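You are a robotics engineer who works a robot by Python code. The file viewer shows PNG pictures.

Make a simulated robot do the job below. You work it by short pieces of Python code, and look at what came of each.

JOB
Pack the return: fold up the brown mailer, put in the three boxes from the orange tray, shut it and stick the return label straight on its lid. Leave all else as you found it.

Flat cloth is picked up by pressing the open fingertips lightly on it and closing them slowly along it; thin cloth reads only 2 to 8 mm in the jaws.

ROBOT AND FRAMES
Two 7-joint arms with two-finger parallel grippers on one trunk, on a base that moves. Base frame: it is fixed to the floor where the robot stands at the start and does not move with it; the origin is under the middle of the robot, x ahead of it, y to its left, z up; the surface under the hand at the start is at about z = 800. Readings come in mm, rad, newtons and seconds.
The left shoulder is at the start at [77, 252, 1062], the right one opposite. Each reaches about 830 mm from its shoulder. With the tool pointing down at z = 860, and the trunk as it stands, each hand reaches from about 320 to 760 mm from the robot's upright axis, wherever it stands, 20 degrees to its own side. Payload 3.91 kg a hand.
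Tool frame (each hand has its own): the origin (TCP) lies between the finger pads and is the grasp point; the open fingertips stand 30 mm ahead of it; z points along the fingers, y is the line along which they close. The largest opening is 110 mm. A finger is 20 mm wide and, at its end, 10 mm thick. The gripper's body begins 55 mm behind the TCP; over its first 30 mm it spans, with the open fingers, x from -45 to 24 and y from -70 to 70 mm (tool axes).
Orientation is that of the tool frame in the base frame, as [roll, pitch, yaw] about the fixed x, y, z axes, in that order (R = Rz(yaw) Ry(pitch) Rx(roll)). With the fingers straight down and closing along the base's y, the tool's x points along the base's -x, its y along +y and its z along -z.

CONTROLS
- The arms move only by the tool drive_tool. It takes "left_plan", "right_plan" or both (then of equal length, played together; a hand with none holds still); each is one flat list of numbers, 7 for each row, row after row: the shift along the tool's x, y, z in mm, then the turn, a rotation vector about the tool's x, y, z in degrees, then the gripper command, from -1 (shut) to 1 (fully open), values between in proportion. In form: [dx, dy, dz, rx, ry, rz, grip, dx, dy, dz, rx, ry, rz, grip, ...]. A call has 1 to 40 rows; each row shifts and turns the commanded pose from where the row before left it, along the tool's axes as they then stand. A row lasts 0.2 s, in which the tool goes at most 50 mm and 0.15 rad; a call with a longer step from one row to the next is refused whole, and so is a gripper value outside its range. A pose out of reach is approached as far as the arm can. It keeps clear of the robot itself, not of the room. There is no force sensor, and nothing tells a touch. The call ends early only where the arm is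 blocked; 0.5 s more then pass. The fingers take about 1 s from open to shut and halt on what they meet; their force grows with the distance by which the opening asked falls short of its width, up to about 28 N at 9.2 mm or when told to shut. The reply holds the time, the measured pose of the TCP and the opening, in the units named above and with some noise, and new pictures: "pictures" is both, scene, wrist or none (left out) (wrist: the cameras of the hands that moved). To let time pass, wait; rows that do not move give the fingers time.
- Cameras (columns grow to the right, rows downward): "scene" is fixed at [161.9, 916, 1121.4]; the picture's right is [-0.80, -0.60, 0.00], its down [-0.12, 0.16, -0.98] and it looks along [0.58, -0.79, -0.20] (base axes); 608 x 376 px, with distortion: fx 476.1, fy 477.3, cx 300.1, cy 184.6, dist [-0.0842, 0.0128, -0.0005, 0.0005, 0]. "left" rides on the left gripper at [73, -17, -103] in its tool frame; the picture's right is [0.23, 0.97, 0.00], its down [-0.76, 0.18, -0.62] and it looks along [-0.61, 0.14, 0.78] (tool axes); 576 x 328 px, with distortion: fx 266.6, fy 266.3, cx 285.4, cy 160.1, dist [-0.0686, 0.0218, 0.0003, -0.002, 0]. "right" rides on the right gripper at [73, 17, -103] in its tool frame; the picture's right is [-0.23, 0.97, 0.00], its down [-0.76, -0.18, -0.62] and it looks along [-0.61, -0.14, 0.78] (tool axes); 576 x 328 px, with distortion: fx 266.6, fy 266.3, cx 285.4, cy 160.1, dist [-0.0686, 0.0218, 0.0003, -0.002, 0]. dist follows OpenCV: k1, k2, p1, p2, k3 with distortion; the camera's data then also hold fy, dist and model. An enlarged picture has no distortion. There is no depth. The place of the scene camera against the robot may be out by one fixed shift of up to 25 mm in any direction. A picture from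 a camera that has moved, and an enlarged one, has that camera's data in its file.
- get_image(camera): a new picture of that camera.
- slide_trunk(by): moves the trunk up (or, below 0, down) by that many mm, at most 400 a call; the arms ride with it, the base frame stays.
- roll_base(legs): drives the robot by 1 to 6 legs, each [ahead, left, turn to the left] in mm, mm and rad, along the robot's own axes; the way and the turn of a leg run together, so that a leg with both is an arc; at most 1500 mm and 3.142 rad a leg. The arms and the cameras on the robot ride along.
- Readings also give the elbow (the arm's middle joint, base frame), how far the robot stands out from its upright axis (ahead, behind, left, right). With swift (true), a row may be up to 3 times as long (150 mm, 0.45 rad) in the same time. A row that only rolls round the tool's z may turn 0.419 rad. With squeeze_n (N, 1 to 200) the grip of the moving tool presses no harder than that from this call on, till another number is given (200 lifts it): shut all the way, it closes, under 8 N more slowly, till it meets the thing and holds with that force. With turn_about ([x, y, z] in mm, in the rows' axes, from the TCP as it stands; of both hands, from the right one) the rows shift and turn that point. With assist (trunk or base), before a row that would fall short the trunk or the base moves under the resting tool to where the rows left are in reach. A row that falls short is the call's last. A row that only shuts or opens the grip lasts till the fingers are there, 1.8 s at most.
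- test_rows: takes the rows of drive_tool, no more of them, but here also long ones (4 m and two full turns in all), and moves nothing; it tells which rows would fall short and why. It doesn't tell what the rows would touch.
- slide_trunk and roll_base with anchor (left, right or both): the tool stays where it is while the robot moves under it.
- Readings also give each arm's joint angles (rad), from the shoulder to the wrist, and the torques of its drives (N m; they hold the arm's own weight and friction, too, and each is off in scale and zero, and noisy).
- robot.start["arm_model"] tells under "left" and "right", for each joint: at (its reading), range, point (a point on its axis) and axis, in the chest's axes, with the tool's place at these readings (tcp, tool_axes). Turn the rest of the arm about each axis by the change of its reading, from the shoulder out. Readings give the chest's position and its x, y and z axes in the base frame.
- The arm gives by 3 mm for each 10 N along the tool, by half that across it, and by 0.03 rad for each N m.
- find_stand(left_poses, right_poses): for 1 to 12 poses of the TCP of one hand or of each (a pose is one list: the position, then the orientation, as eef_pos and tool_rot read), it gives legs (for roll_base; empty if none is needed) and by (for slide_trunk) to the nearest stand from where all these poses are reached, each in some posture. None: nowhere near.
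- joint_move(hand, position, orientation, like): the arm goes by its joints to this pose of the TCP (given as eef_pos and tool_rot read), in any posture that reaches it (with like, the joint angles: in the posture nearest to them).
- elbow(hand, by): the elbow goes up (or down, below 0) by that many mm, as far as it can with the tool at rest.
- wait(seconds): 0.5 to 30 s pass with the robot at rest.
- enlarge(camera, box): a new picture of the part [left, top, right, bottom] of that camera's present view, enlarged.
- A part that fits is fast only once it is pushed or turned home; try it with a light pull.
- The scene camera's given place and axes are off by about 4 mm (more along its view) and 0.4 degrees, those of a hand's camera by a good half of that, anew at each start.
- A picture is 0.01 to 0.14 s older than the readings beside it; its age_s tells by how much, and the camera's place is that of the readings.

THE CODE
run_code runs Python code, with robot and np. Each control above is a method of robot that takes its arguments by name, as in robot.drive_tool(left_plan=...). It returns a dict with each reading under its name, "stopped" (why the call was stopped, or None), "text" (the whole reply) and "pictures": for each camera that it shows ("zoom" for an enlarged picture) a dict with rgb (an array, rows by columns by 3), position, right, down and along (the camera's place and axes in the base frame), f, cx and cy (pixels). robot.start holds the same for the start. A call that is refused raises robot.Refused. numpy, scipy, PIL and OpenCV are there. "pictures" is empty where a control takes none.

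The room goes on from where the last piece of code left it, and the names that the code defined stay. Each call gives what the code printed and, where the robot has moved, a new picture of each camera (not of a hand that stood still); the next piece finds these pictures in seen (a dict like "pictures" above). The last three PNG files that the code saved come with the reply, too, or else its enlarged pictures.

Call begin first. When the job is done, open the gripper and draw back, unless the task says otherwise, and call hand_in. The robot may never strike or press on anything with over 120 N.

Request:
begin()

```text
The code runs in /workdir/runs/start0.
time: 0.0
left_eef_pos: [497.7, 270.8, 1011.1]
left_tool_rot: [3.142, 0.001, -3.14]
left_width: 109.8
left_joint angles: [2.103, 0.848, -1.1, 1.806, 1.662, -2.011, 0.977]
left_joint torques: [14.85, 1.66, 10.02, 0.91, -0.06, -0.03, -0.05]
left_elbow: [320.1, 484.2, 1066.8]
right_eef_pos: [466.0, -177.1, 1086.4]
right_tool_rot: [3.14, -0.002, -3.141]
right_width: 110.3
right_joint angles: [2.368, 0.635, -1.21, 1.773, -1.258, 2.011, -1.899]
right_joint torques: [16.33, 1.0, 7.09, -0.34, -0.15, 0.02, -0.1]
right_elbow: [352.9, -426.3, 1137.4]
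trunk travel left (down, up): [-325.0, 189.0]
robot x, y, heading: [-0.0, -3.4, -0.0]
stands out: [549.0, 311.0, 562.0, 502.0]
chest position: [60.1, -0.4, 1072.2]
chest axes: [[0.8457, 0.0, -0.5337], [0.0, 1.0, 0.0], [0.5337, 0.0, 0.8457]]
at 0 s; pictures: scene, right, left
```

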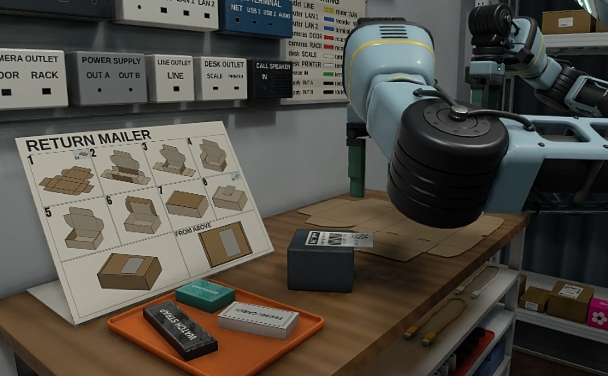

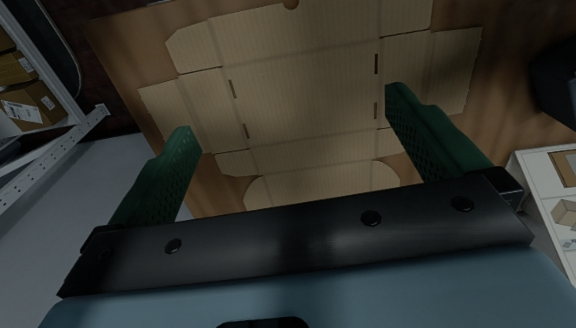

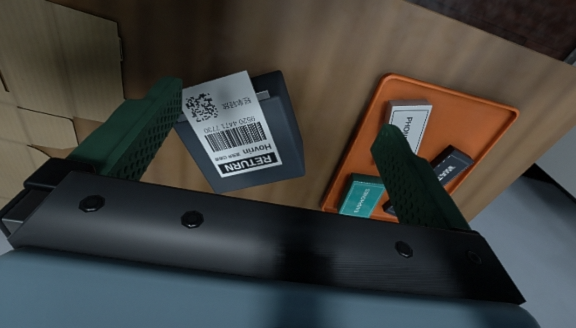

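```python
import os
from PIL import Image
print(robot.start.keys())
print(robot.start['arm_model'])
for k,v in robot.start['pictures'].items():
    print(k,{a:b for a,b in v.items() if a!='rgb'})
r=robot.enlarge(camera='scene',box=[10,115,150,215])
r=robot.enlarge(camera='scene',box=[130,115,270,215])
r=robot.enlarge(camera='scene',box=[30,190,280,330])
```

```text
dict_keys(['stopped', 'text', 'time', 'left_eef_pos', 'left_tool_rot', 'left_width', 'left_joint angles', 'left_joint torques', 'left_elbow', 'right_eef_pos', 'right_tool_rot', 'right_width', 'right_joint angles', 'right_joint torques', 'right_elbow', 'trunk travel left (down, up)', 'robot x, y, heading', 'stands out', 'chest position', 'chest axes', 'pictures', 'arm_model'])
{'left': {'at': [2.10225, 0.84736, -1.09973, 1.80729, 1.6612, -2.0101, 0.97669], 'range': [[-1.15192, 2.96706], [-0.40143, 2.56563], [-2.56563, 2.56563], [0.03491, 2.51327], [-2.86234, 2.86234], [-2.00713, 2.00713], [-3.00197, 3.00197]], 'point': [[20.0, 182.0, 0.0], [20.0, 252.0, 0.0], [77.0, 326.8, 33.5], [220.3, 483.8, 133.5], [259.2, 427.8, 210.5], [301.5, 271.4, 342.3], [330.9, 271.4, 295.7]], 'axis': [[0.0, -1.0, 0.0], [-0.5068, 0.0, 0.862], [-0.5706, -0.7496, -0.3355], [0.7449, -0.3004, -0.5957], [-0.2024, 0.749, -0.6309], [-0.7003, -0.561, -0.4414], [-0.5335, 0.0005, 0.8458]], 'slides': [False, False, False, False, False, False, False], 'tcp': [402.9, 271.3, 181.6], 'tool_axes': [[-0.8458, -0.0016, -0.5335], [-0.0011, 1.0, -0.0013], [0.5335, -0.0005, -0.8458]]}, 'right': {'at': [2.36876, 0.63547, -1.21004, 1.7736, -1.25786, 2.00992, -1.89805], 'range': [[-1.15192, 2.96706], [-0.40143, 2.56563], [-2.56563, 2.56563], [0.03491, 2.51327], [-2.86234, 2.86234], [-2.00713, 2.00713], [-3.00197, 3.00197]], 'point': [[20.0, -182.0, 0.0], [20.0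, -252.0, 0.0], [76.1, -311.3, 57.5], [211.0, -427.0, 211.1], [230.3, -355.6, 282.5], [234.3, -176.6, 390.0], [263.6, -176.6, 343.5]], 'axis': [[0.0, -1.0, 0.0], [0.7159, 0.0, -0.6982], [0.5619, -0.5936, 0.5761], [-0.8161, -0.2841, 0.5032], [0.0192, 0.8571, 0.5149], [-0.8008, 0.3215, -0.5053], [0.5337, 0.0, -0.8457]], 'slides': [False, False, False, False, False, False, False], 'tcp': [335.7, -176.6, 229.4], 'tool_axes': [[-0.8457, 0.0, -0.5337], [0.0, 1.0, 0.0], [0.5337, 0.0, -0.8457]]}}
scene {'position': array([ 161.9,  916. , 1121.4]), 'right': array([-0.8035, -0.5953,  0.    ]), 'down': array([-0.1177,  0.1589, -0.9803]), 'along': array([ 0.5835, -0.7877, -0.1977]), 'f': 476.1, 'cx': 300.1, 'cy': 184.6, 'fy': 477.3, 'dist': array([-0.0842,  0.0128, -0.0005,  0.0005,  0.    ]), 'model': 'radial', 'age_s': 0.091}
right {'position': array([ 393.1, -160. , 1190.5]), 'right': array([ 0.2269,  0.974 , -0.0012]), 'down': array([ 0.7621, -0.1769,  0.6228]), 'along': array([ 0.6064, -0.1422, -0.7823]), 'f': 266.6, 'cx': 285.4, 'cy': 160.1, 'fy': 266.3, 'dist': array([-0.0686,  0.0218,  0.0003, -0.002 ,  0.    ]), 'model': 'radial', 'age_s': 0.116}
left {'position': array([ 424.9,  255.1, 1116. ]), 'right': array([-0.2274,  0.9738, -0.    ]), 'down': array([0.7617, 0.1779, 0.623 ]), 'along': array([ 0.6067,  0.1417, -0.7822]), 'f': 266.6, 'cx': 285.4, 'cy': 160.1, 'fy': 266.3, 'dist': array([-0.0686,  0.0218,  0.0003, -0.002 ,  0.    ]), 'model': 'radial', 'age_s': 0.101}
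at 0 s; pictures: 002_zoom.png, 003_zoom.png, 004_zoom.png
```

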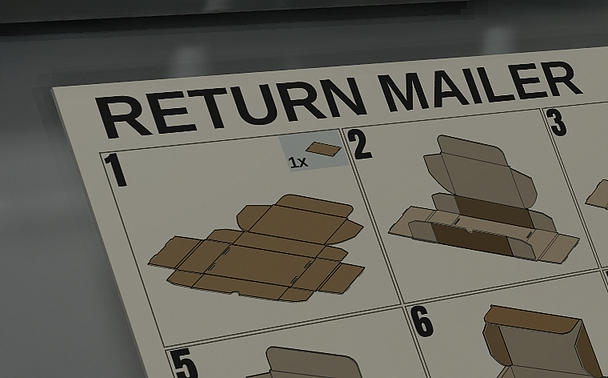

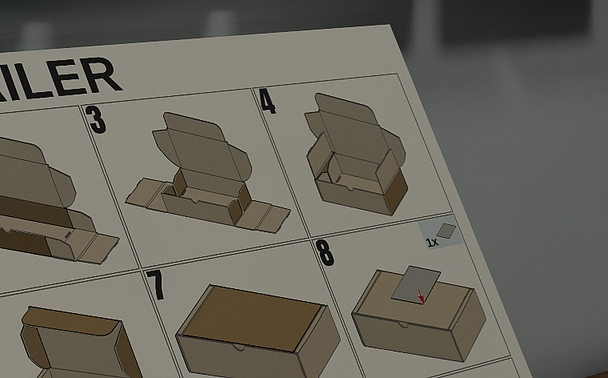

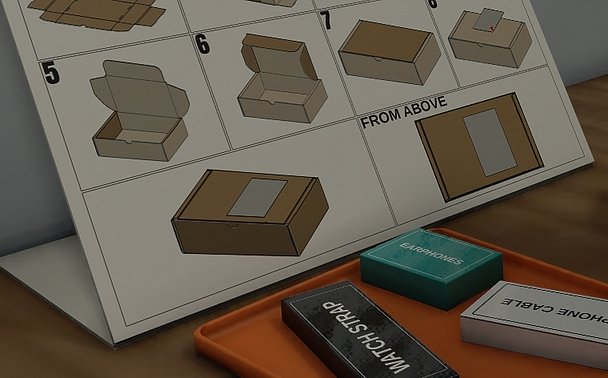

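```python
r=robot.enlarge(camera='scene',box=[30,145,110,200])
r=robot.enlarge(camera='scene',box=[90,140,170,195])
r=robot.enlarge(camera='scene',box=[150,132,240,187])
```

```text
at 0 s; pictures: 005_zoom.png, 006_zoom.png, 007_zoom.png
```

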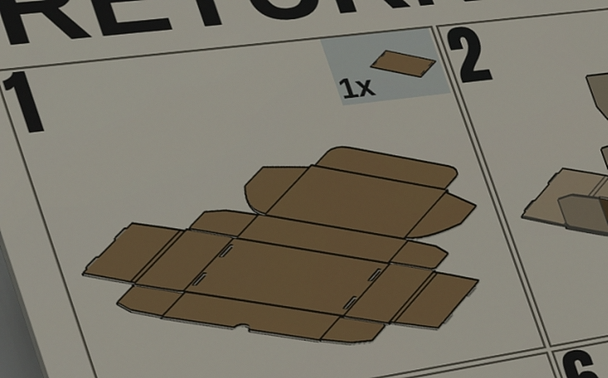

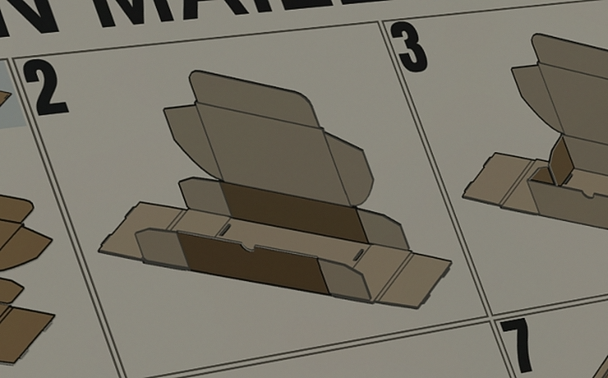

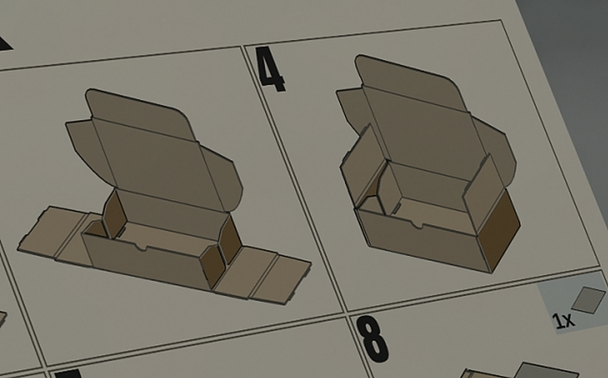

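```python
r=robot.enlarge(camera='scene',box=[55,190,170,255])
r=robot.enlarge(camera='scene',box=[160,175,260,230])
r=robot.enlarge(camera='scene',box=[180,212,270,272])
```

```text
at 0 s; pictures: 008_zoom.png, 009_zoom.png, 010_zoom.png
```

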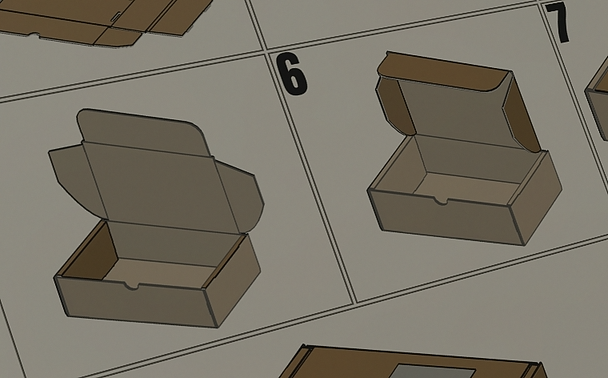

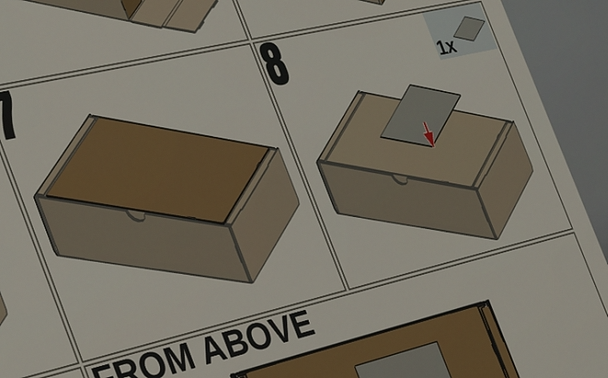

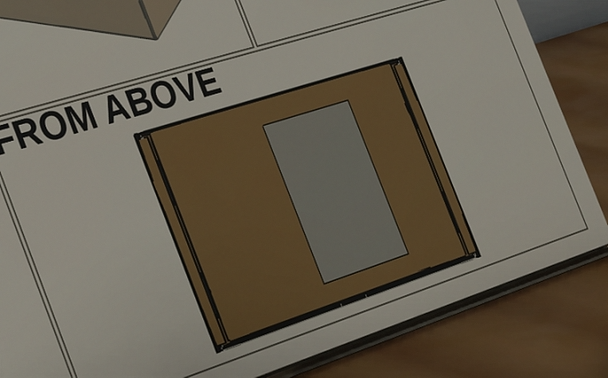

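```python
lib = r'''
import numpy as np, cv2, time
from PIL import Image, ImageDraw
from scipy.spatial.transform import Rotation as Rot, Slerp
S={}
def upd(r):
    for k,v in r.items():
        if k not in ('pictures','text'): S[k]=v
    return r
def Rof(rpy): return Rot.from_euler('xyz',rpy).as_matrix()
def rpy(R): return Rot.from_matrix(R).as_euler('xyz')
def pose(h): return np.array(S[h+'_eef_pos'],float), Rof(S[h+'_tool_rot'])
def unit(v):
    v=np.array(v,float); return v/np.linalg.norm(v)
def frame(z,y):
    z=unit(z); y=np.array(y,float); y=unit(y-z*(y@z)); x=np.cross(y,z)
    return np.c_[x,y,z]
def Rx(d): return Rot.from_euler('x',d,degrees=True).as_matrix()
def Ry(d): return Rot.from_euler('y',d,degrees=True).as_matrix()
def Rz(d): return Rot.from_euler('z',d,degrees=True).as_matrix()
RD=frame([0,0,-1],[0,1,0])
def Kof(c):
    K=np.array([[c['f'],0,c['cx']],[0,c.get('fy',c['f']),c['cy']],[0,0,1.]])
    d=np.array(c['dist'],float) if c.get('dist') is not None else np.zeros(5)
    return K,d
def Rcam(c):
    M=np.c_[c['right'],c['down'],c['along']]
    u,s,vt=np.linalg.svd(M); return u@vt
def ray(c,uv):
    K,d=Kof(c)
    n=cv2.undistortPointsIter(np.array(uv,float).reshape(-1,1,2),K,d,None,None,(3,50,1e-9)).reshape(-1,2)
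    v=np.c_[n,np.ones(len(n))]@Rcam(c).T
    return v/np.linalg.norm(v,axis=1)[:,None]
def onz(c,uv,z):
    v=ray(c,uv); p=np.array(c['position'])
    return p+v*((z-p[2])/v[:,2])[:,None]
def onplane(c,uv,p0,n):
    v=ray(c,uv); p=np.array(c['position']); n=np.array(n,float)
    return p+v*(((np.array(p0)-p)@n)/(v@n))[:,None]
def proj(c,P):
    K,d=Kof(c); P=np.array(P,float).reshape(-1,3)
    Q=(P-np.array(c['position']))@Rcam(c)
    uv,_=cv2.projectPoints(Q,np.zeros(3),np.zeros(3),K,d)
    uv=uv.reshape(-1,2)
    bad=(Q[:,2]<5)|(np.hypot(Q[:,0],Q[:,1])>1.6*Q[:,2])
    uv[bad]=np.nan
    return uv
def tri(obs):
    A=np.zeros((3,3));b=np.zeros(3);L=[]
    for c,uv in obs:
        v=ray(c,[uv])[0];p=np.array(c['position']);M=np.eye(3)-np.outer(v,v);A+=M;b+=M@p;L.append((M,p))
    X=np.linalg.solve(A,b)
    return X,[round(float(np.linalg.norm(M@(X-p))),1) for M,p in L]
def bright(a,g=None):
    a=a.astype(float)
    hi=np.percentile(a,99) if g is None else 255/g
    return np.clip(255*(a/hi)**0.9,0,255).astype(np.uint8)
def show(c,name,s=2,g=None,pts=None,lines=None):
    im=Image.fromarray(bright(c['rgb'],g)); im=im.resize((int(im.width*s),int(im.height*s)),Image.BICUBIC)
    d=ImageDraw.Draw(im)
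    if pts is not None:
        for u,v in (proj(c,pts)+.5)*s-.5:
            if np.isfinite(u): d.ellipse([u-3,v-3,u+3,v+3],outline=(255,0,0))
    if lines is not None:
        for a,b in lines:
            q=(proj(c,np.linspace(a,b,12))+.5)*s-.5
            for i in range(11):
                if np.isfinite(q[i:i+2]).all(): d.line([tuple(q[i]),tuple(q[i+1])],fill=(0,255,255))
    im.save(name)
def ortho(c,name,z,x0,x1,y0,y1,s=2,g=None,grid=50):
    # up = +x, left = +y
    xs=x1-np.arange(int((x1-x0)*s))/s; ys=y1-np.arange(int((y1-y0)*s))/s
    X,Y=np.meshgrid(xs,ys,indexing='ij')
    uv=proj(c,np.c_[X.ravel(),Y.ravel(),np.full(X.size,z)]).reshape(X.shape+(2,))
    uv=np.nan_to_num(uv,nan=-100).astype(np.float32)
    o=cv2.remap(bright(c['rgb'],g),uv[...,0],uv[...,1],cv2.INTER_CUBIC)
    if name is None: return o
    im=Image.fromarray(o); d=ImageDraw.Draw(im)
    if grid:
        for x in range(int(np.ceil(x0/grid)*grid),int(x1)+1,grid):
            v=(x1-x)*s; d.text((2,v),str(x),fill=(0,255,255))
            for y in range(int(np.ceil(y0/grid)*grid),int(y1)+1,grid):
                u=(y1-y)*s; d.line([u-4,v,u+4,v],fill=(0,255,255)); d.line([u,v-4,u,v+4],fill=(0,255,255))
        for y in range(int(np.ceil(y0/grid)*grid),int(y1)+1,grid):
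            d.text(((y1-y)*s+2,2),str(y),fill=(0,255,255))
    im.save(name); return o
'''
open('lib.py','w').write(lib); exec(lib)
np.set_printoptions(precision=2,suppress=True,linewidth=150)
upd(robot.start)
P0=robot.start['pictures']
show(P0['right'],'a.png')
ortho(P0['right'],'b.png',800,350,950,-500,200,s=1.5)
ortho(P0['left'],'c.png',800,350,950,-50,750,s=1.3)
print(robot.start['text'])
```

```text
time: 0.0
left_eef_pos: [497.7, 270.8, 1011.1]
left_tool_rot: [3.142, 0.001, -3.14]
left_width: 109.8
left_joint angles: [2.103, 0.848, -1.1, 1.806, 1.662, -2.011, 0.977]
left_joint torques: [14.85, 1.66, 10.02, 0.91, -0.06, -0.03, -0.05]
left_elbow: [320.1, 484.2, 1066.8]
right_eef_pos: [466.0, -177.1, 1086.4]
right_tool_rot: [3.14, -0.002, -3.141]
right_width: 110.3
right_joint angles: [2.368, 0.635, -1.21, 1.773, -1.258, 2.011, -1.899]
right_joint torques: [16.33, 1.0, 7.09, -0.34, -0.15, 0.02, -0.1]
right_elbow: [352.9, -426.3, 1137.4]
trunk travel left (down, up): [-325.0, 189.0]
robot x, y, heading: [-0.0, -3.4, -0.0]
stands out: [549.0, 311.0, 562.0, 502.0]
chest position: [60.1, -0.4, 1072.2]
chest axes: [[0.8457, 0.0, -0.5337], [0.0, 1.0, 0.0], [0.5337, 0.0, 0.8457]]
at 0 s; pictures: a.png, b.png, c.png
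```

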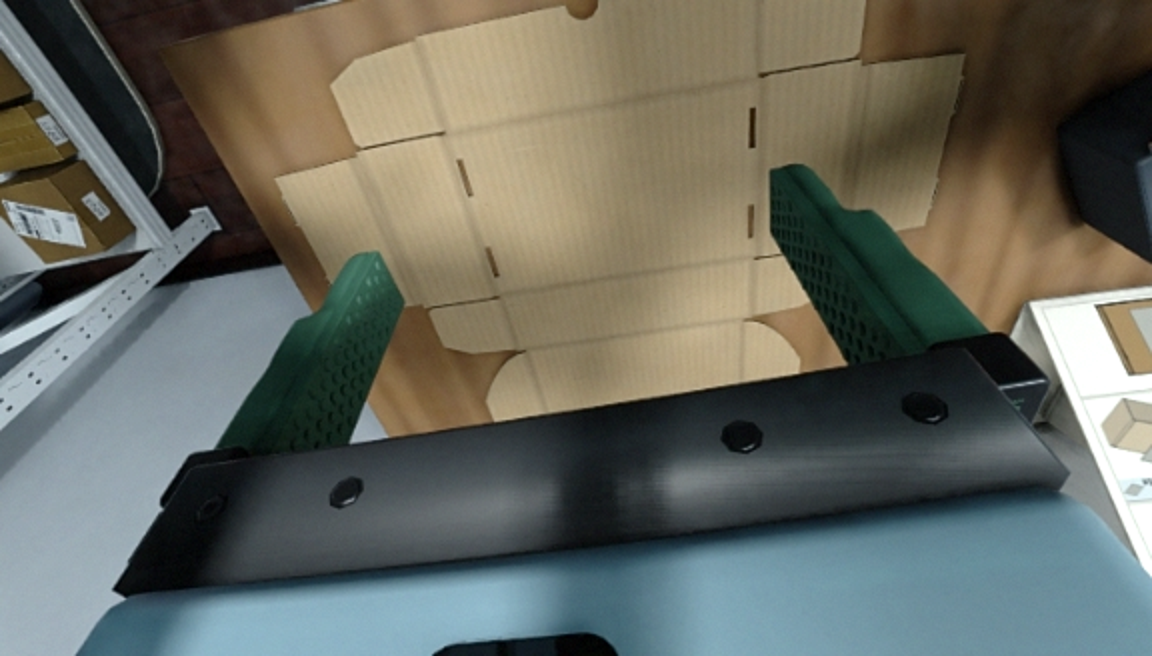

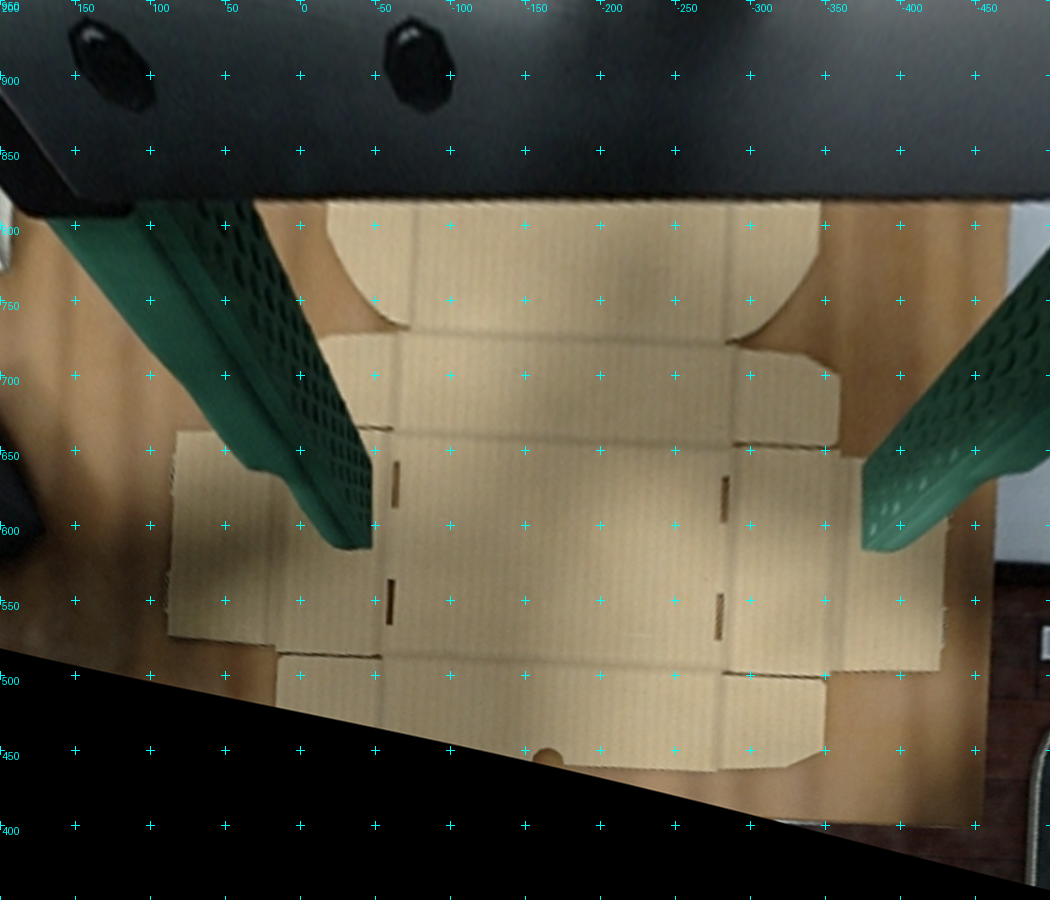

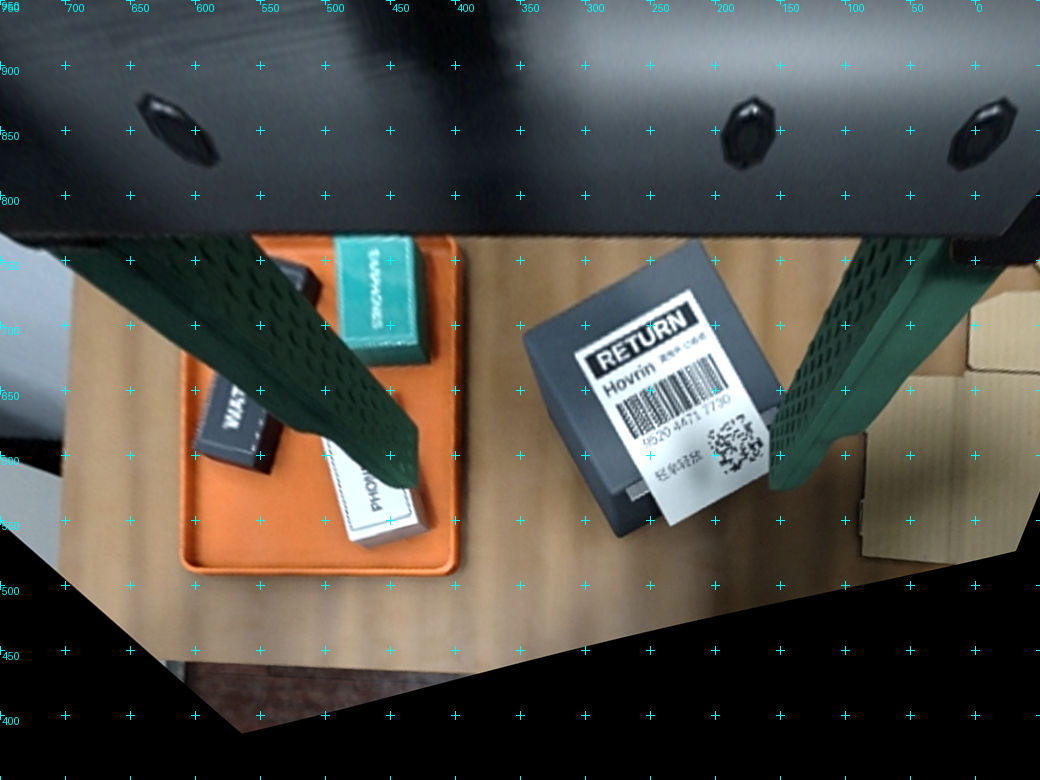

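```python
r=robot.enlarge(camera='scene',box=[290,180,410,270]); show(r['pictures']['zoom'],'a.png',s=1.6)
r=robot.enlarge(camera='scene',box=[390,190,540,280]); show(r['pictures']['zoom'],'b.png',s=1.6)
r=robot.enlarge(camera='scene',box=[275,215,385,300]); show(r['pictures']['zoom'],'c.png',s=1.6)
print({a:b for a,b in r['pictures']['zoom'].items() if a!='rgb'})
```

```text
{'position': array([ 161.9,  916. , 1121.4]), 'right': array([-0.8, -0.6,  0. ]), 'down': array([-0.12,  0.16, -0.98]), 'along': array([ 0.58, -0.79, -0.2 ]), 'f': 2096.8, 'cx': 171.1, 'cy': -133.6, 'age_s': 0.091}
at 0 s; pictures: a.png, b.png, c.png
```

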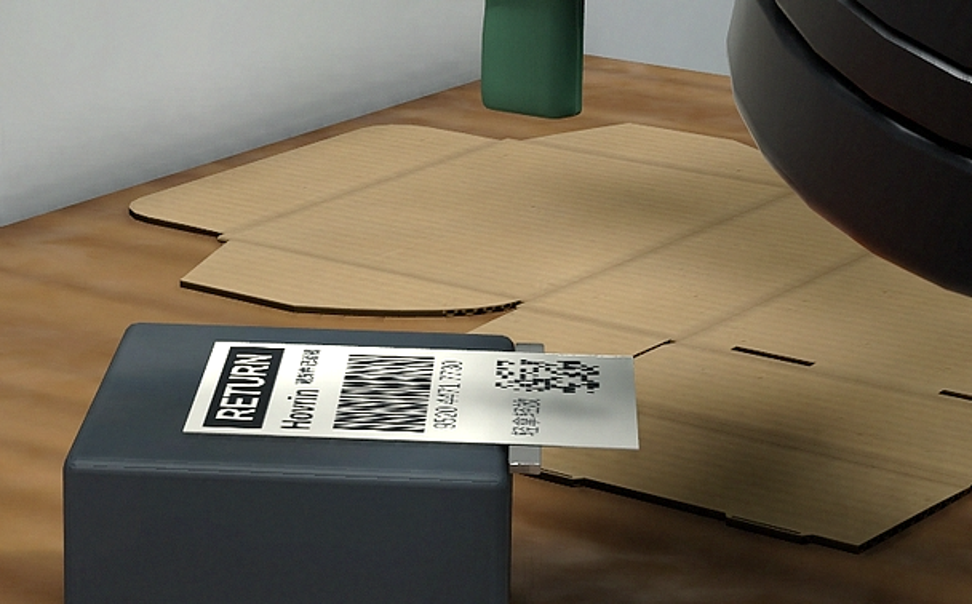

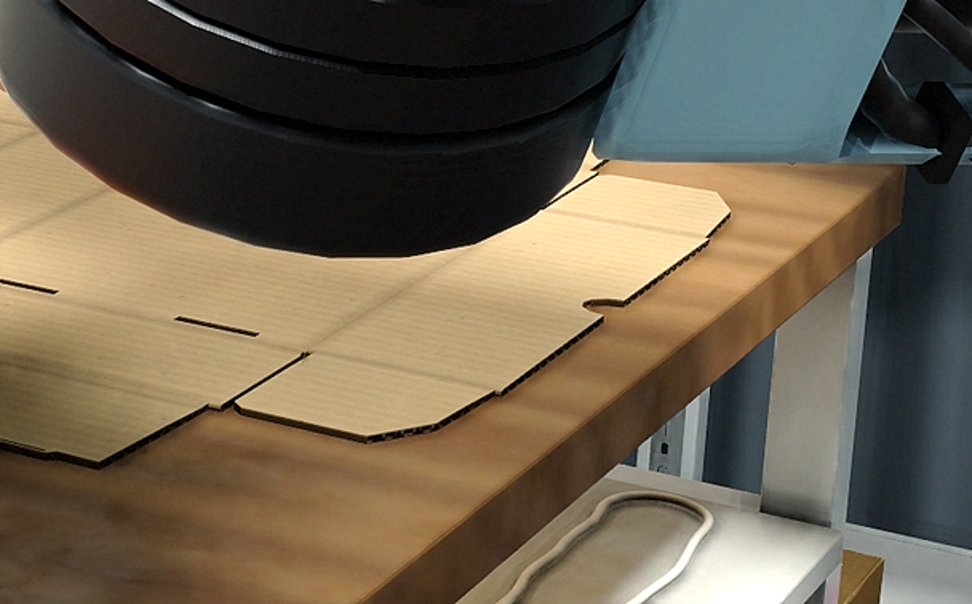

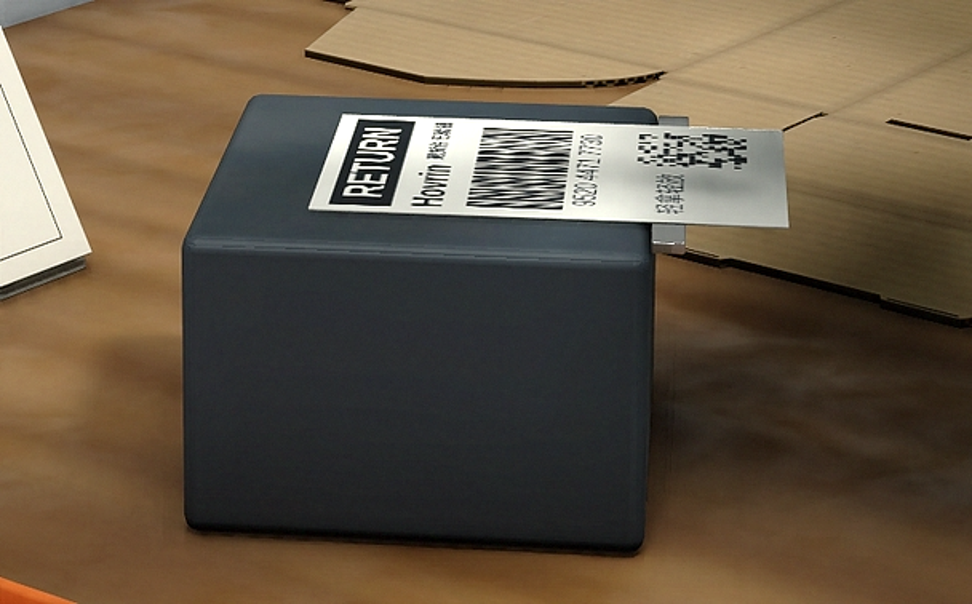

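```python
lib2 = r'''
CMD={}
def sync(h):
    p,R=pose(h); g=CMD[h][2] if h in CMD else 1.0
    CMD[h]=[p,R,g]
def G(w): return float(np.clip(w/55.-1,-1,1))
def _interp(a,b,t):
    p=a[0]+(b[0]-a[0])*t
    rv=Rot.from_matrix(a[1].T@b[1]).as_rotvec()
    return [p,a[1]@Rot.from_rotvec(rv*t).as_matrix(),a[2]+(b[2]-a[2])*t]
def _fill(prev,w):
    w=list(w)+[None]*(3-len(w))
    return [prev[0].copy() if w[0] is None else np.array(w[0],float), prev[1] if w[1] is None else np.array(w[1]), prev[2] if w[2] is None else float(w[2])]
def _n(a,b,v,wv):
    ang=np.linalg.norm(Rot.from_matrix(a[1].T@b[1]).as_rotvec())
    return max(1,int(np.ceil(np.linalg.norm(b[0]-a[0])/v-1e-6)),int(np.ceil(ang/wv-1e-6)))
def dense(L=None,R=None,v=30,wv=0.12,start=None):
    W={h:w for h,w in (('left',L),('right',R)) if w is not None}
    st=start or CMD
    n=max(len(w) for w in W.values())
    cur={h:list(st[h]) for h in W}; out={h:[] for h in W}
    for i in range(n):
        nx={h:(_fill(cur[h],W[h][i]) if i<len(W[h]) and W[h][i] is not None else cur[h]) for h in W}
        k=max(_n(cur[h],nx[h],v,wv) for h in W)
        for h in W:
            for j in range(1,k+1): out[h].append(_interp(cur[h],nx[h],j/k))
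        cur=nx
    return out
def torows(st,seq):
    rows=[];a=st
    for b in seq:
        rows+=list(a[1].T@(b[0]-a[0]))+list(np.degrees(Rot.from_matrix(a[1].T@b[1]).as_rotvec()))+[float(np.clip(b[2],-1,1))]
        a=b
    return [float(x) for x in rows]
def err(h):
    p,R=pose(h); return p-CMD[h][0], np.degrees(Rot.from_matrix(R@CMD[h][1].T).as_rotvec())
def stat(hs=('left','right')):
    for h in hs:
        e,a=err(h)
        print(h[0].upper(),'p',np.round(pose(h)[0],1),'err',np.round(e,1),'aerr',np.round(a,1),'w',S[h+'_width'],'q',np.round(S[h+'_joint angles'],2),'elb',np.round(S[h+'_elbow']))
class Stop(Exception): pass
LAST={}
def go(L=None,R=None,v=30,wv=0.12,quiet=False,**kw):
    D=dense(L,R,v,wv); n=len(next(iter(D.values())))
    for i in range(0,n,40):
        a={h+'_plan':torows(CMD[h],D[h][i:i+40]) for h in D}
        r=upd(robot.drive_tool(**a,**kw)); LAST['r']=r
        for h in D: CMD[h]=list(D[h][min(i+40,n)-1])
        if r['stopped']:
            print('STOPPED',r['stopped']); stat(D.keys()); print(r['text'][:600])
            for h in D: sync(h)
            raise Stop()
    if not quiet: stat(D.keys())
    return r
def test(L=None,R=None):
    D=dense(L,R,1e4,3.0)
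    r=robot.test_rows(**{h+'_plan':torows(CMD[h],D[h]) for h in D})
    print(r['text']); return r
def grip(h,g,**kw):
    w=[(None,None,g)]
    return go(**{h[0].upper():w},**kw)
def pic(cam):
    r=robot.get_image(camera=cam); return r['pictures'][cam]
def zoom(cam,box):
    return robot.enlarge(camera=cam,box=[int(b) for b in box])['pictures']['zoom']
def jm(h,p,R,like=None):
    kw={} if like is None else {'like':[float(x) for x in like]}
    r=upd(robot.joint_move(hand=h,position=[float(x) for x in p],orientation=[float(x) for x in rpy(R)],**kw))
    if r['stopped']: print('STOPPED',r['stopped'])
    sync(h); stat([h]); return r
'''
open('lib2.py','w').write(lib2); exec(lib2)
sync('left');sync('right')
Rv=Ry(-20)@RD
print(Rv[:,2])
test(R=[([480,-177,1150],Rv)])
test(R=[([600,-177,1150],RD)])
test(R=[([600,-177,1100],Ry(15)@RD)])
```

```text
[ 0.34  0.   -0.94]
every row is in reach
every row is in reach
every row is in reach
at 0 s; pictures: scene
```

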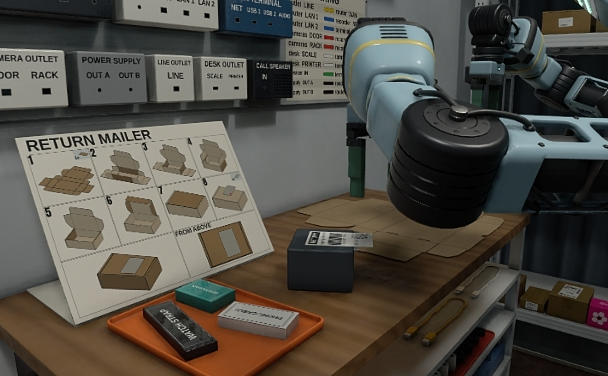

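```python
go(R=[([600,-177,1130],Ry(-15)@RD)],L=[([560,400,1100],Ry(-10)@RD)])
c1=pic('right'); l1=pic('left')
ortho(c1,'a.png',803,380,1050,-520,200,s=1.5)
ortho(l1,'b.png',800,380,1050,50,750,s=1.5)
```

```text
L p [ 561.1  400.4 1100.5] err [1.1 0.4 0.5] aerr [ 0.1  0.4 -0. ] w 109.8 q [ 2.47  0.96 -1.38  1.41  1.62 -1.91  0.48] elb [ 279.  506. 1143.]
R p [ 601.3 -177.9 1131.2] err [ 1.3 -0.9  1.2] aerr [-0.   0.   0.1] w 110.3 q [ 2.54  0.49 -1.44  1.32 -1.5   1.8  -2.3 ] elb [ 358. -379. 1190.]
at 2 s; pictures: scene, right, left, a.png, b.png
```

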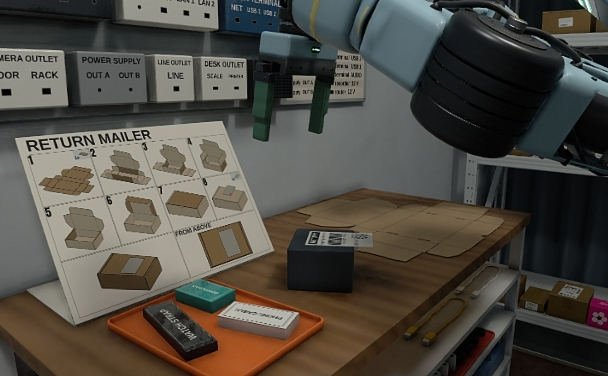

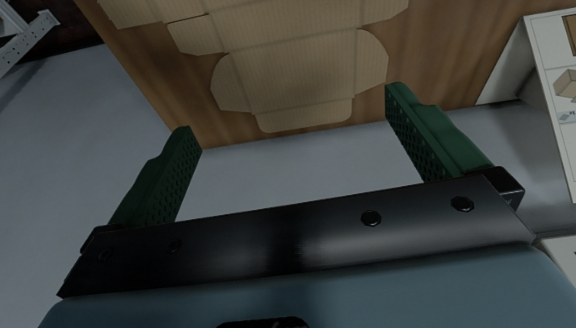

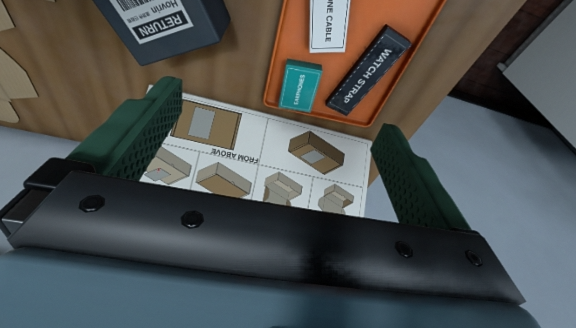

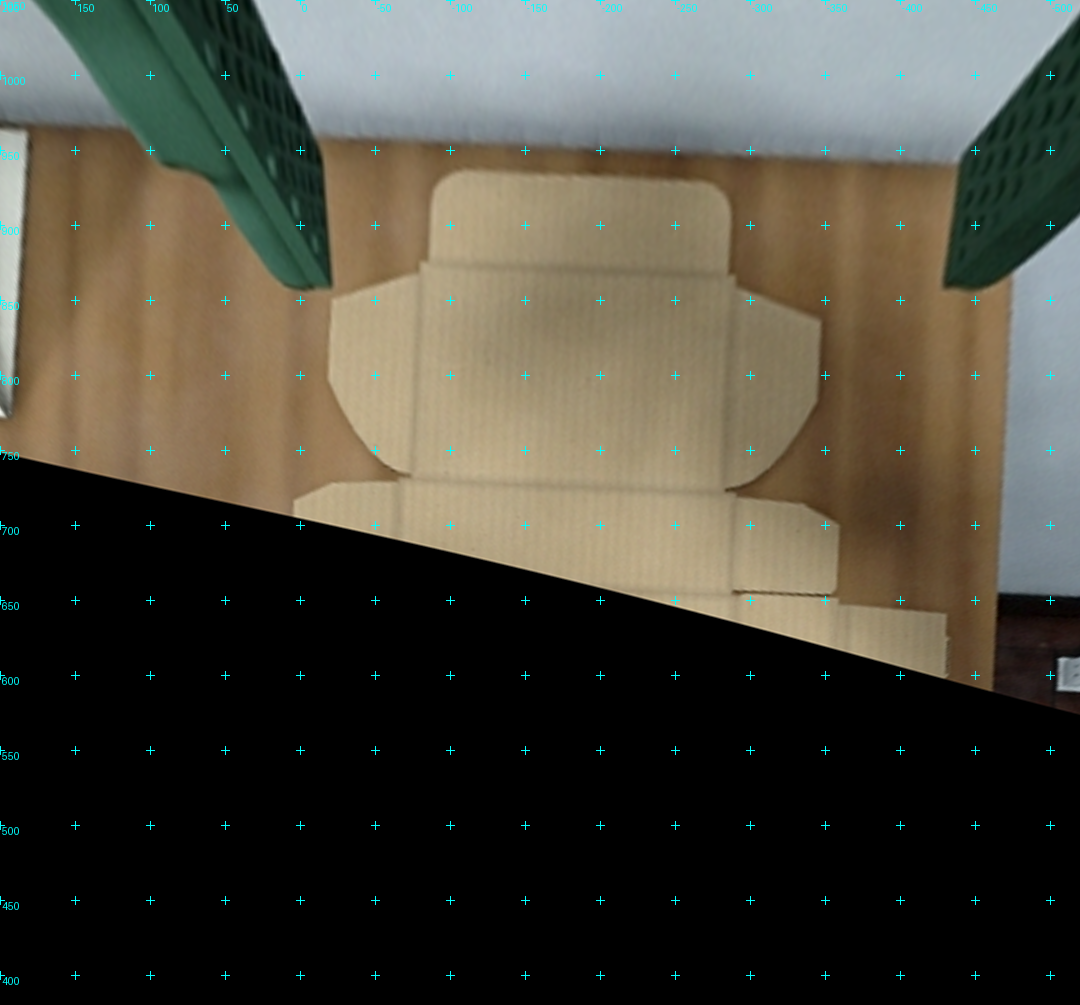

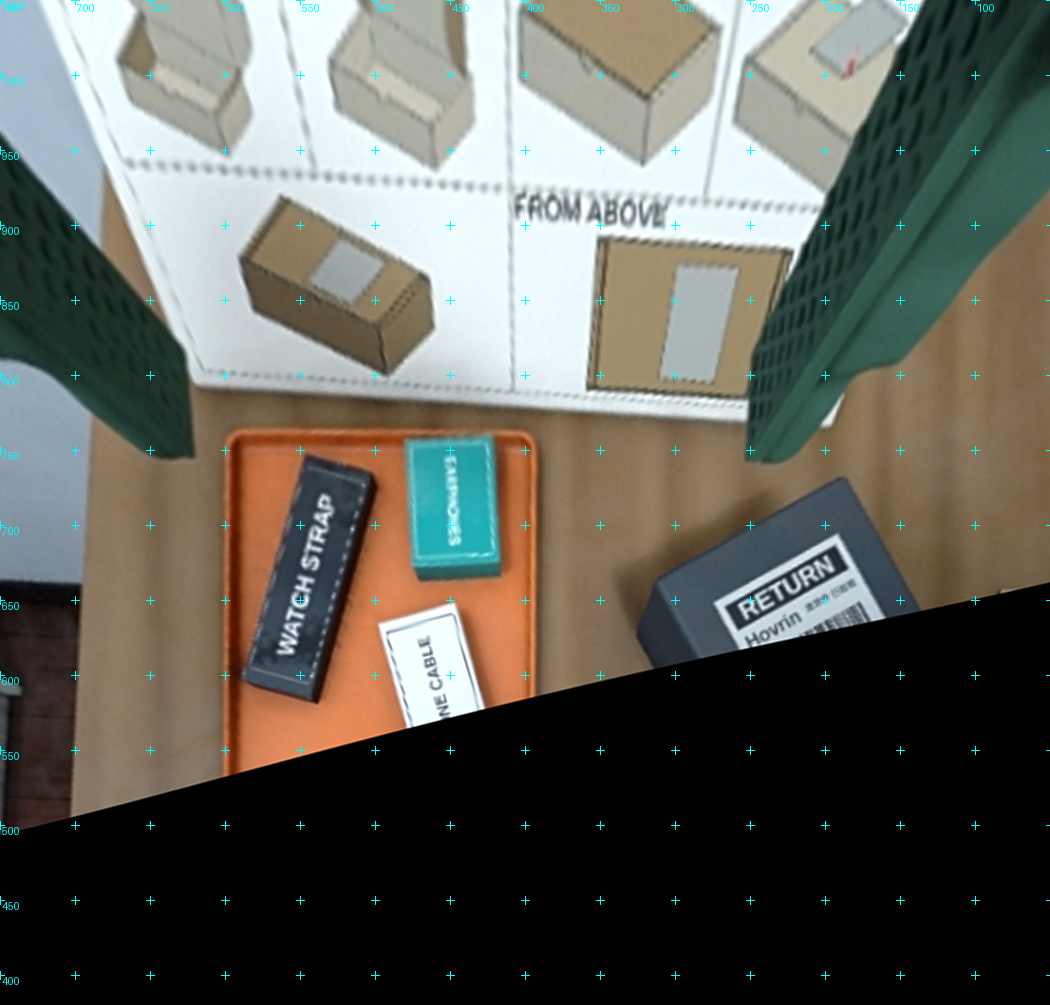

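```python
print('shelf foot',onz(P0['right'],[[103,108]],0), 'wall/floor',onz(P0['right'],[[100,137],[138,133]],0))
go(R=[([430,-177,1150],Ry(0)@RD)],L=[([470,330,1120],RD)])
c2=pic('right'); l2=pic('left')
ortho(c2,'a.png',803,380,950,-520,200,s=1.5)
ortho(c2,'b.png',0,-200,1200,-1800,-200,s=0.6,grid=200)
```

```text
shelf foot [[  778.32 -1198.09     0.  ]] wall/floor [[  928.4  -1328.04     0.  ]
 [  955.42 -1104.61     0.  ]]
L p [ 470.8  331.9 1119.4] err [ 0.8  1.9 -0.6] aerr [-0.2 -0.   0. ] w 109.8 q [ 2.63  0.97 -1.49  1.69  1.94 -2.01  0.81] elb [ 263.  508. 1170.]
R p [ 429.7 -176.5 1152.6] err [-0.3  0.5  2.6] aerr [-0.1 -0.5 -0.1] w 110.3 q [ 2.68  0.66 -1.42  1.76 -1.03  1.94 -1.9 ] elb [ 313. -433. 1215.]
at 3 s; pictures: scene, right, left, a.png, b.png
```

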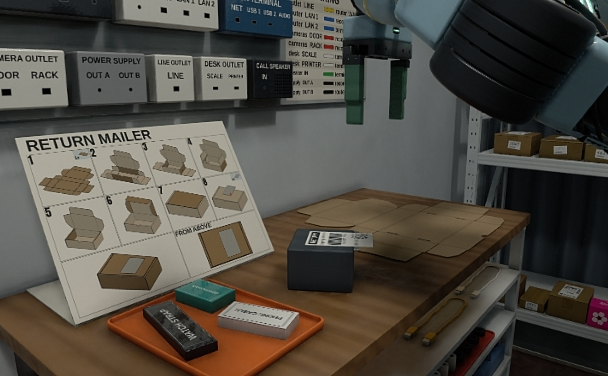

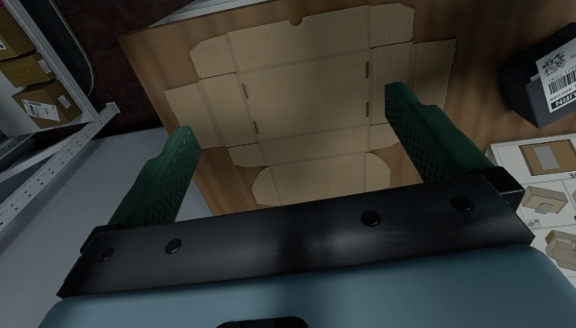

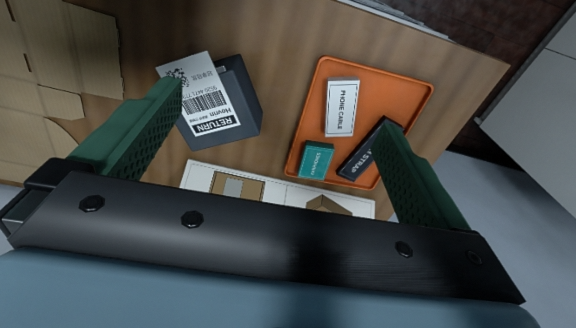

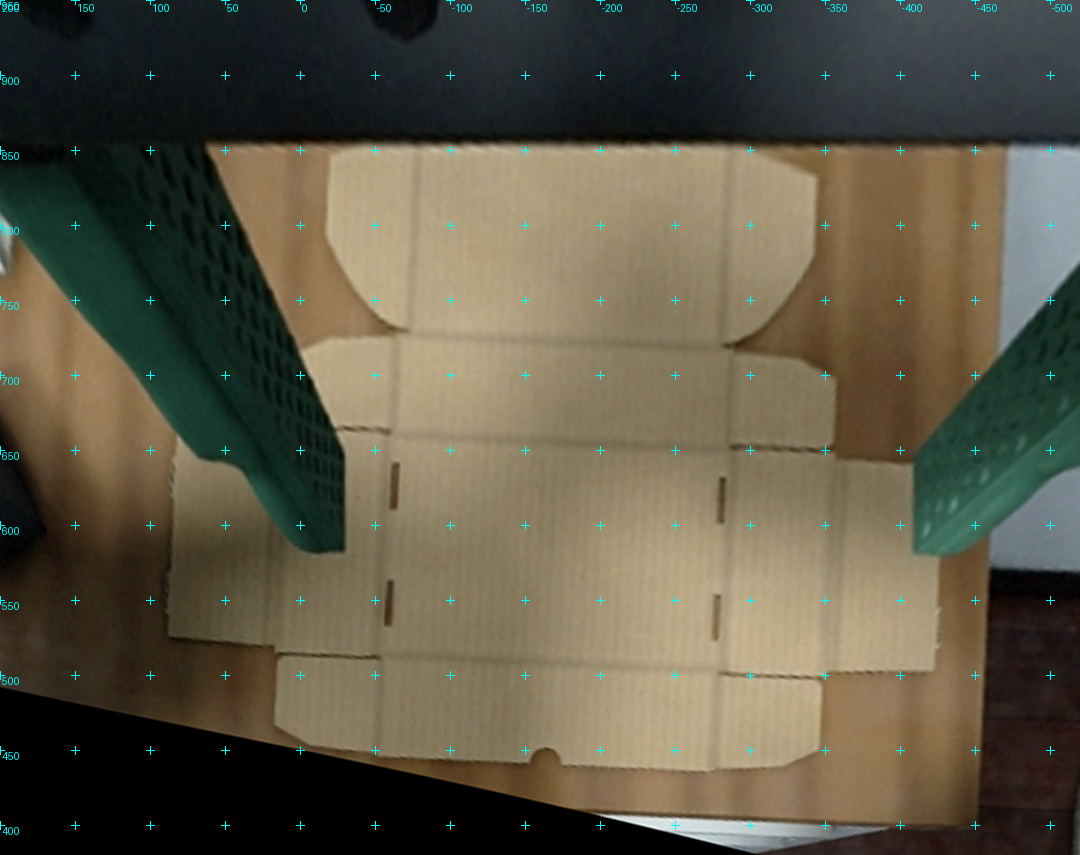

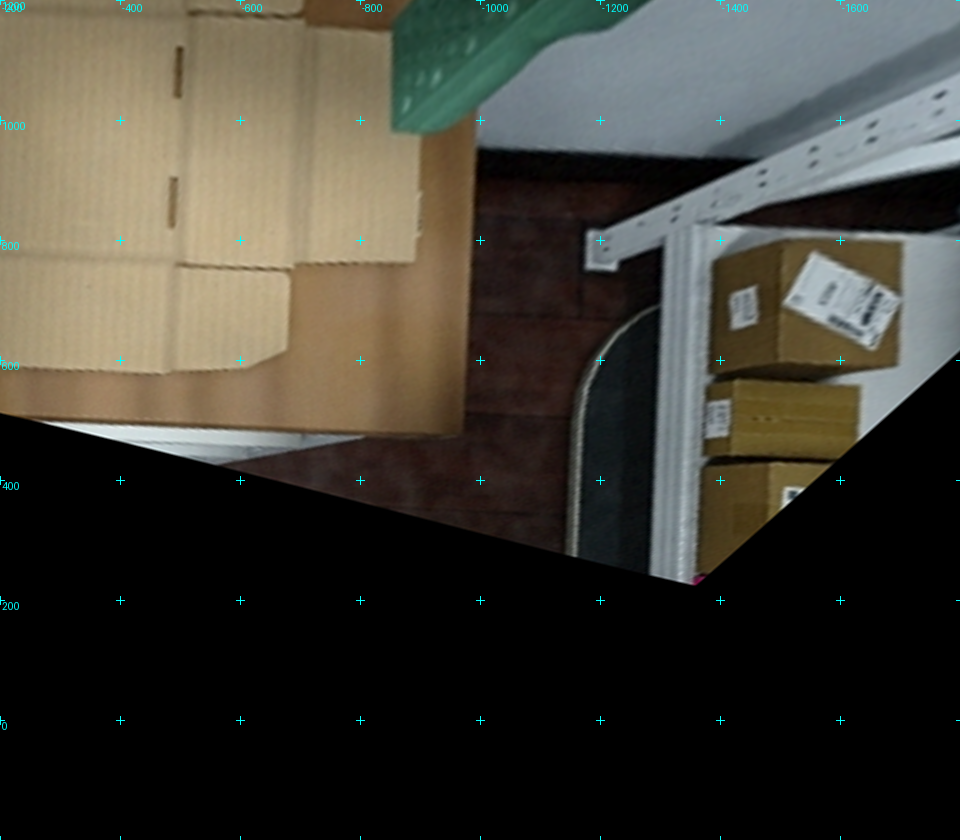

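```python
z1=zoom('right',[150,10,310,150]); z2=zoom('right',[310,0,470,140]); z3=zoom('right',[215,110,410,215])
print(z1['rgb'].shape,z2['rgb'].shape)
ortho(z1,'a.png',803,420,740,-450,-150,s=3,grid=20)
ortho(z2,'b.png',803,420,740,-200,100,s=3,grid=20)
show(z2,'c.png',s=2)
```

```text
(326, 576, 3) (326, 576, 3)
at 3 s; pictures: a.png, b.png, c.png
```

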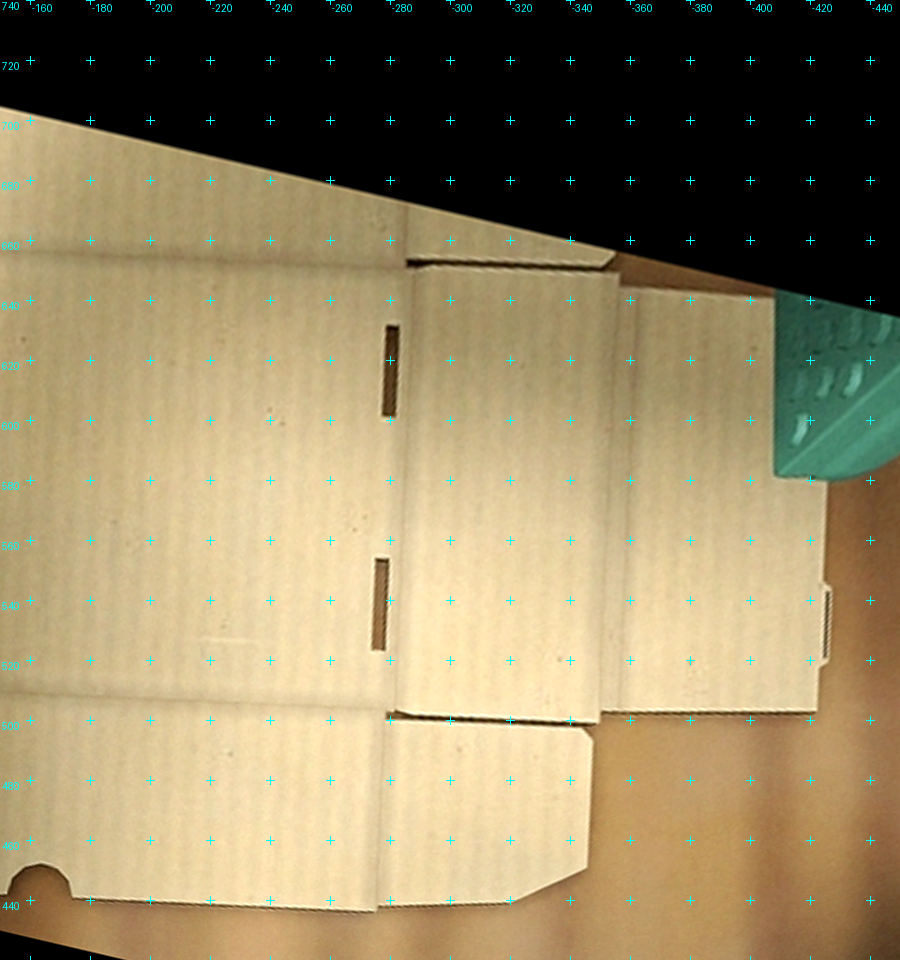

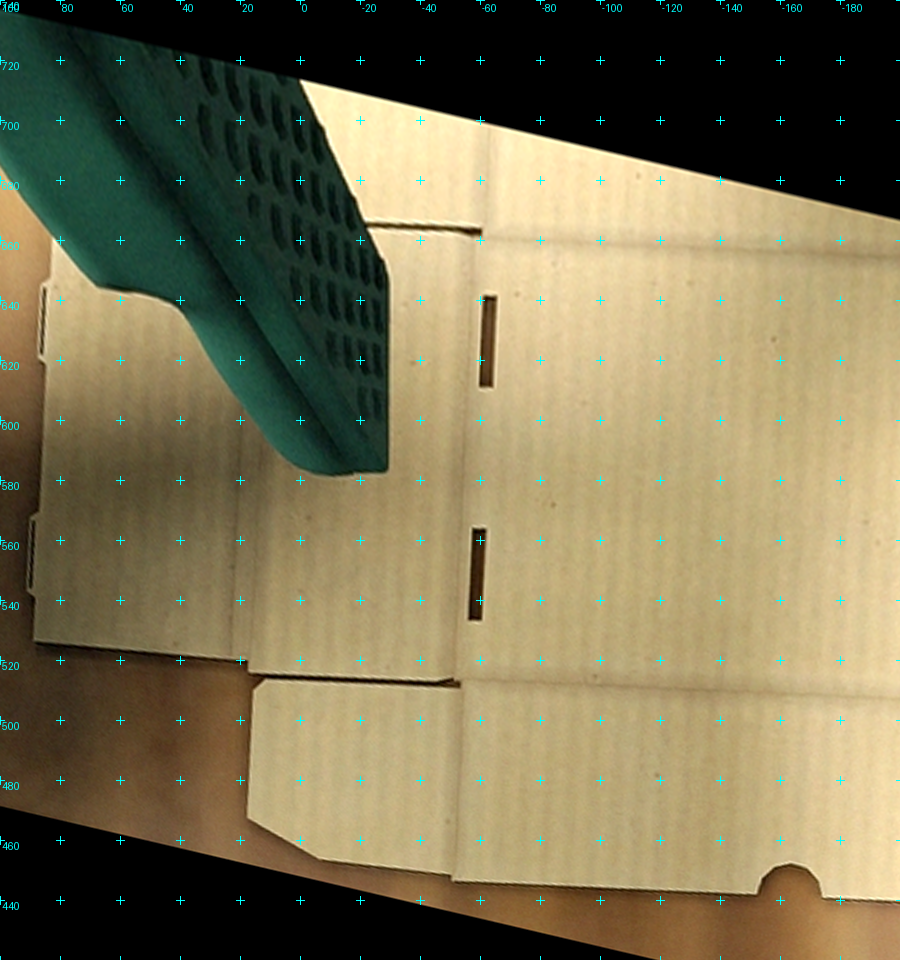

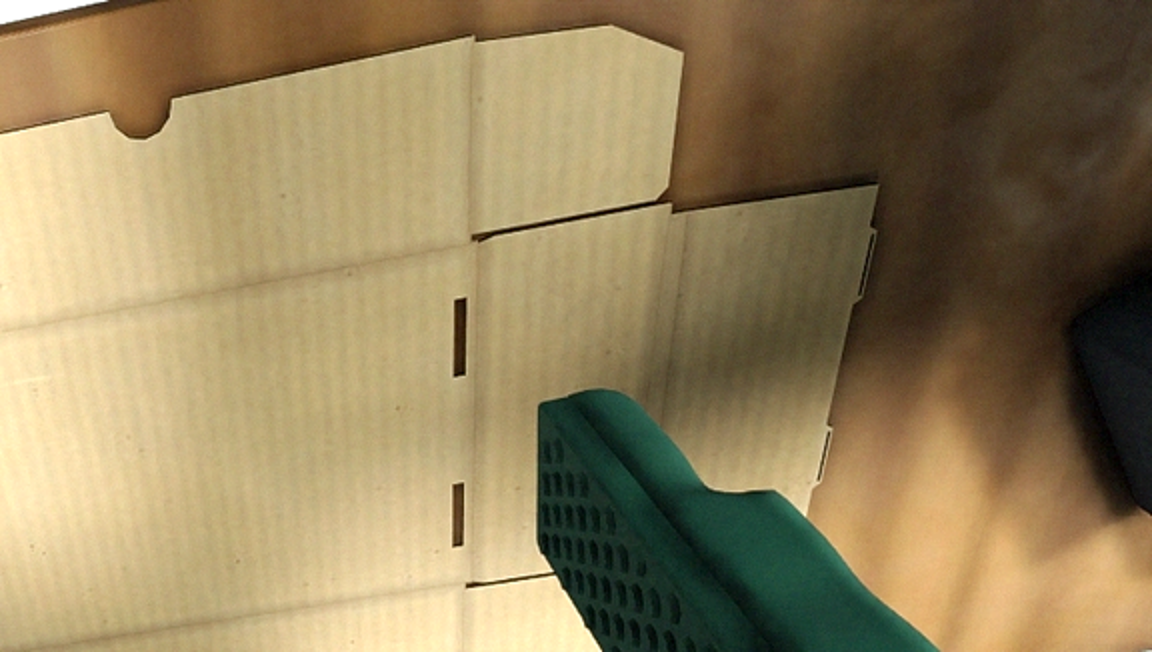

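```python
go(L=[([500,400,1010],RD)])
zz=zoom('scene',[230,0,530,260]); show(zz,'a.png',s=1.6)
print(proj(pic('scene'),[pose('left')[0]]))
```

```text
L p [ 500.1  400.8 1009.9] err [ 0.1  0.8 -0.1] aerr [-0.3  0.1  0. ] w 109.8 q [ 2.47  1.13 -1.59  1.69  1.76 -1.83  0.58] elb [ 237.  541. 1119.]
[[326.7  175.17]]
at 5 s; pictures: scene, left, a.png
```

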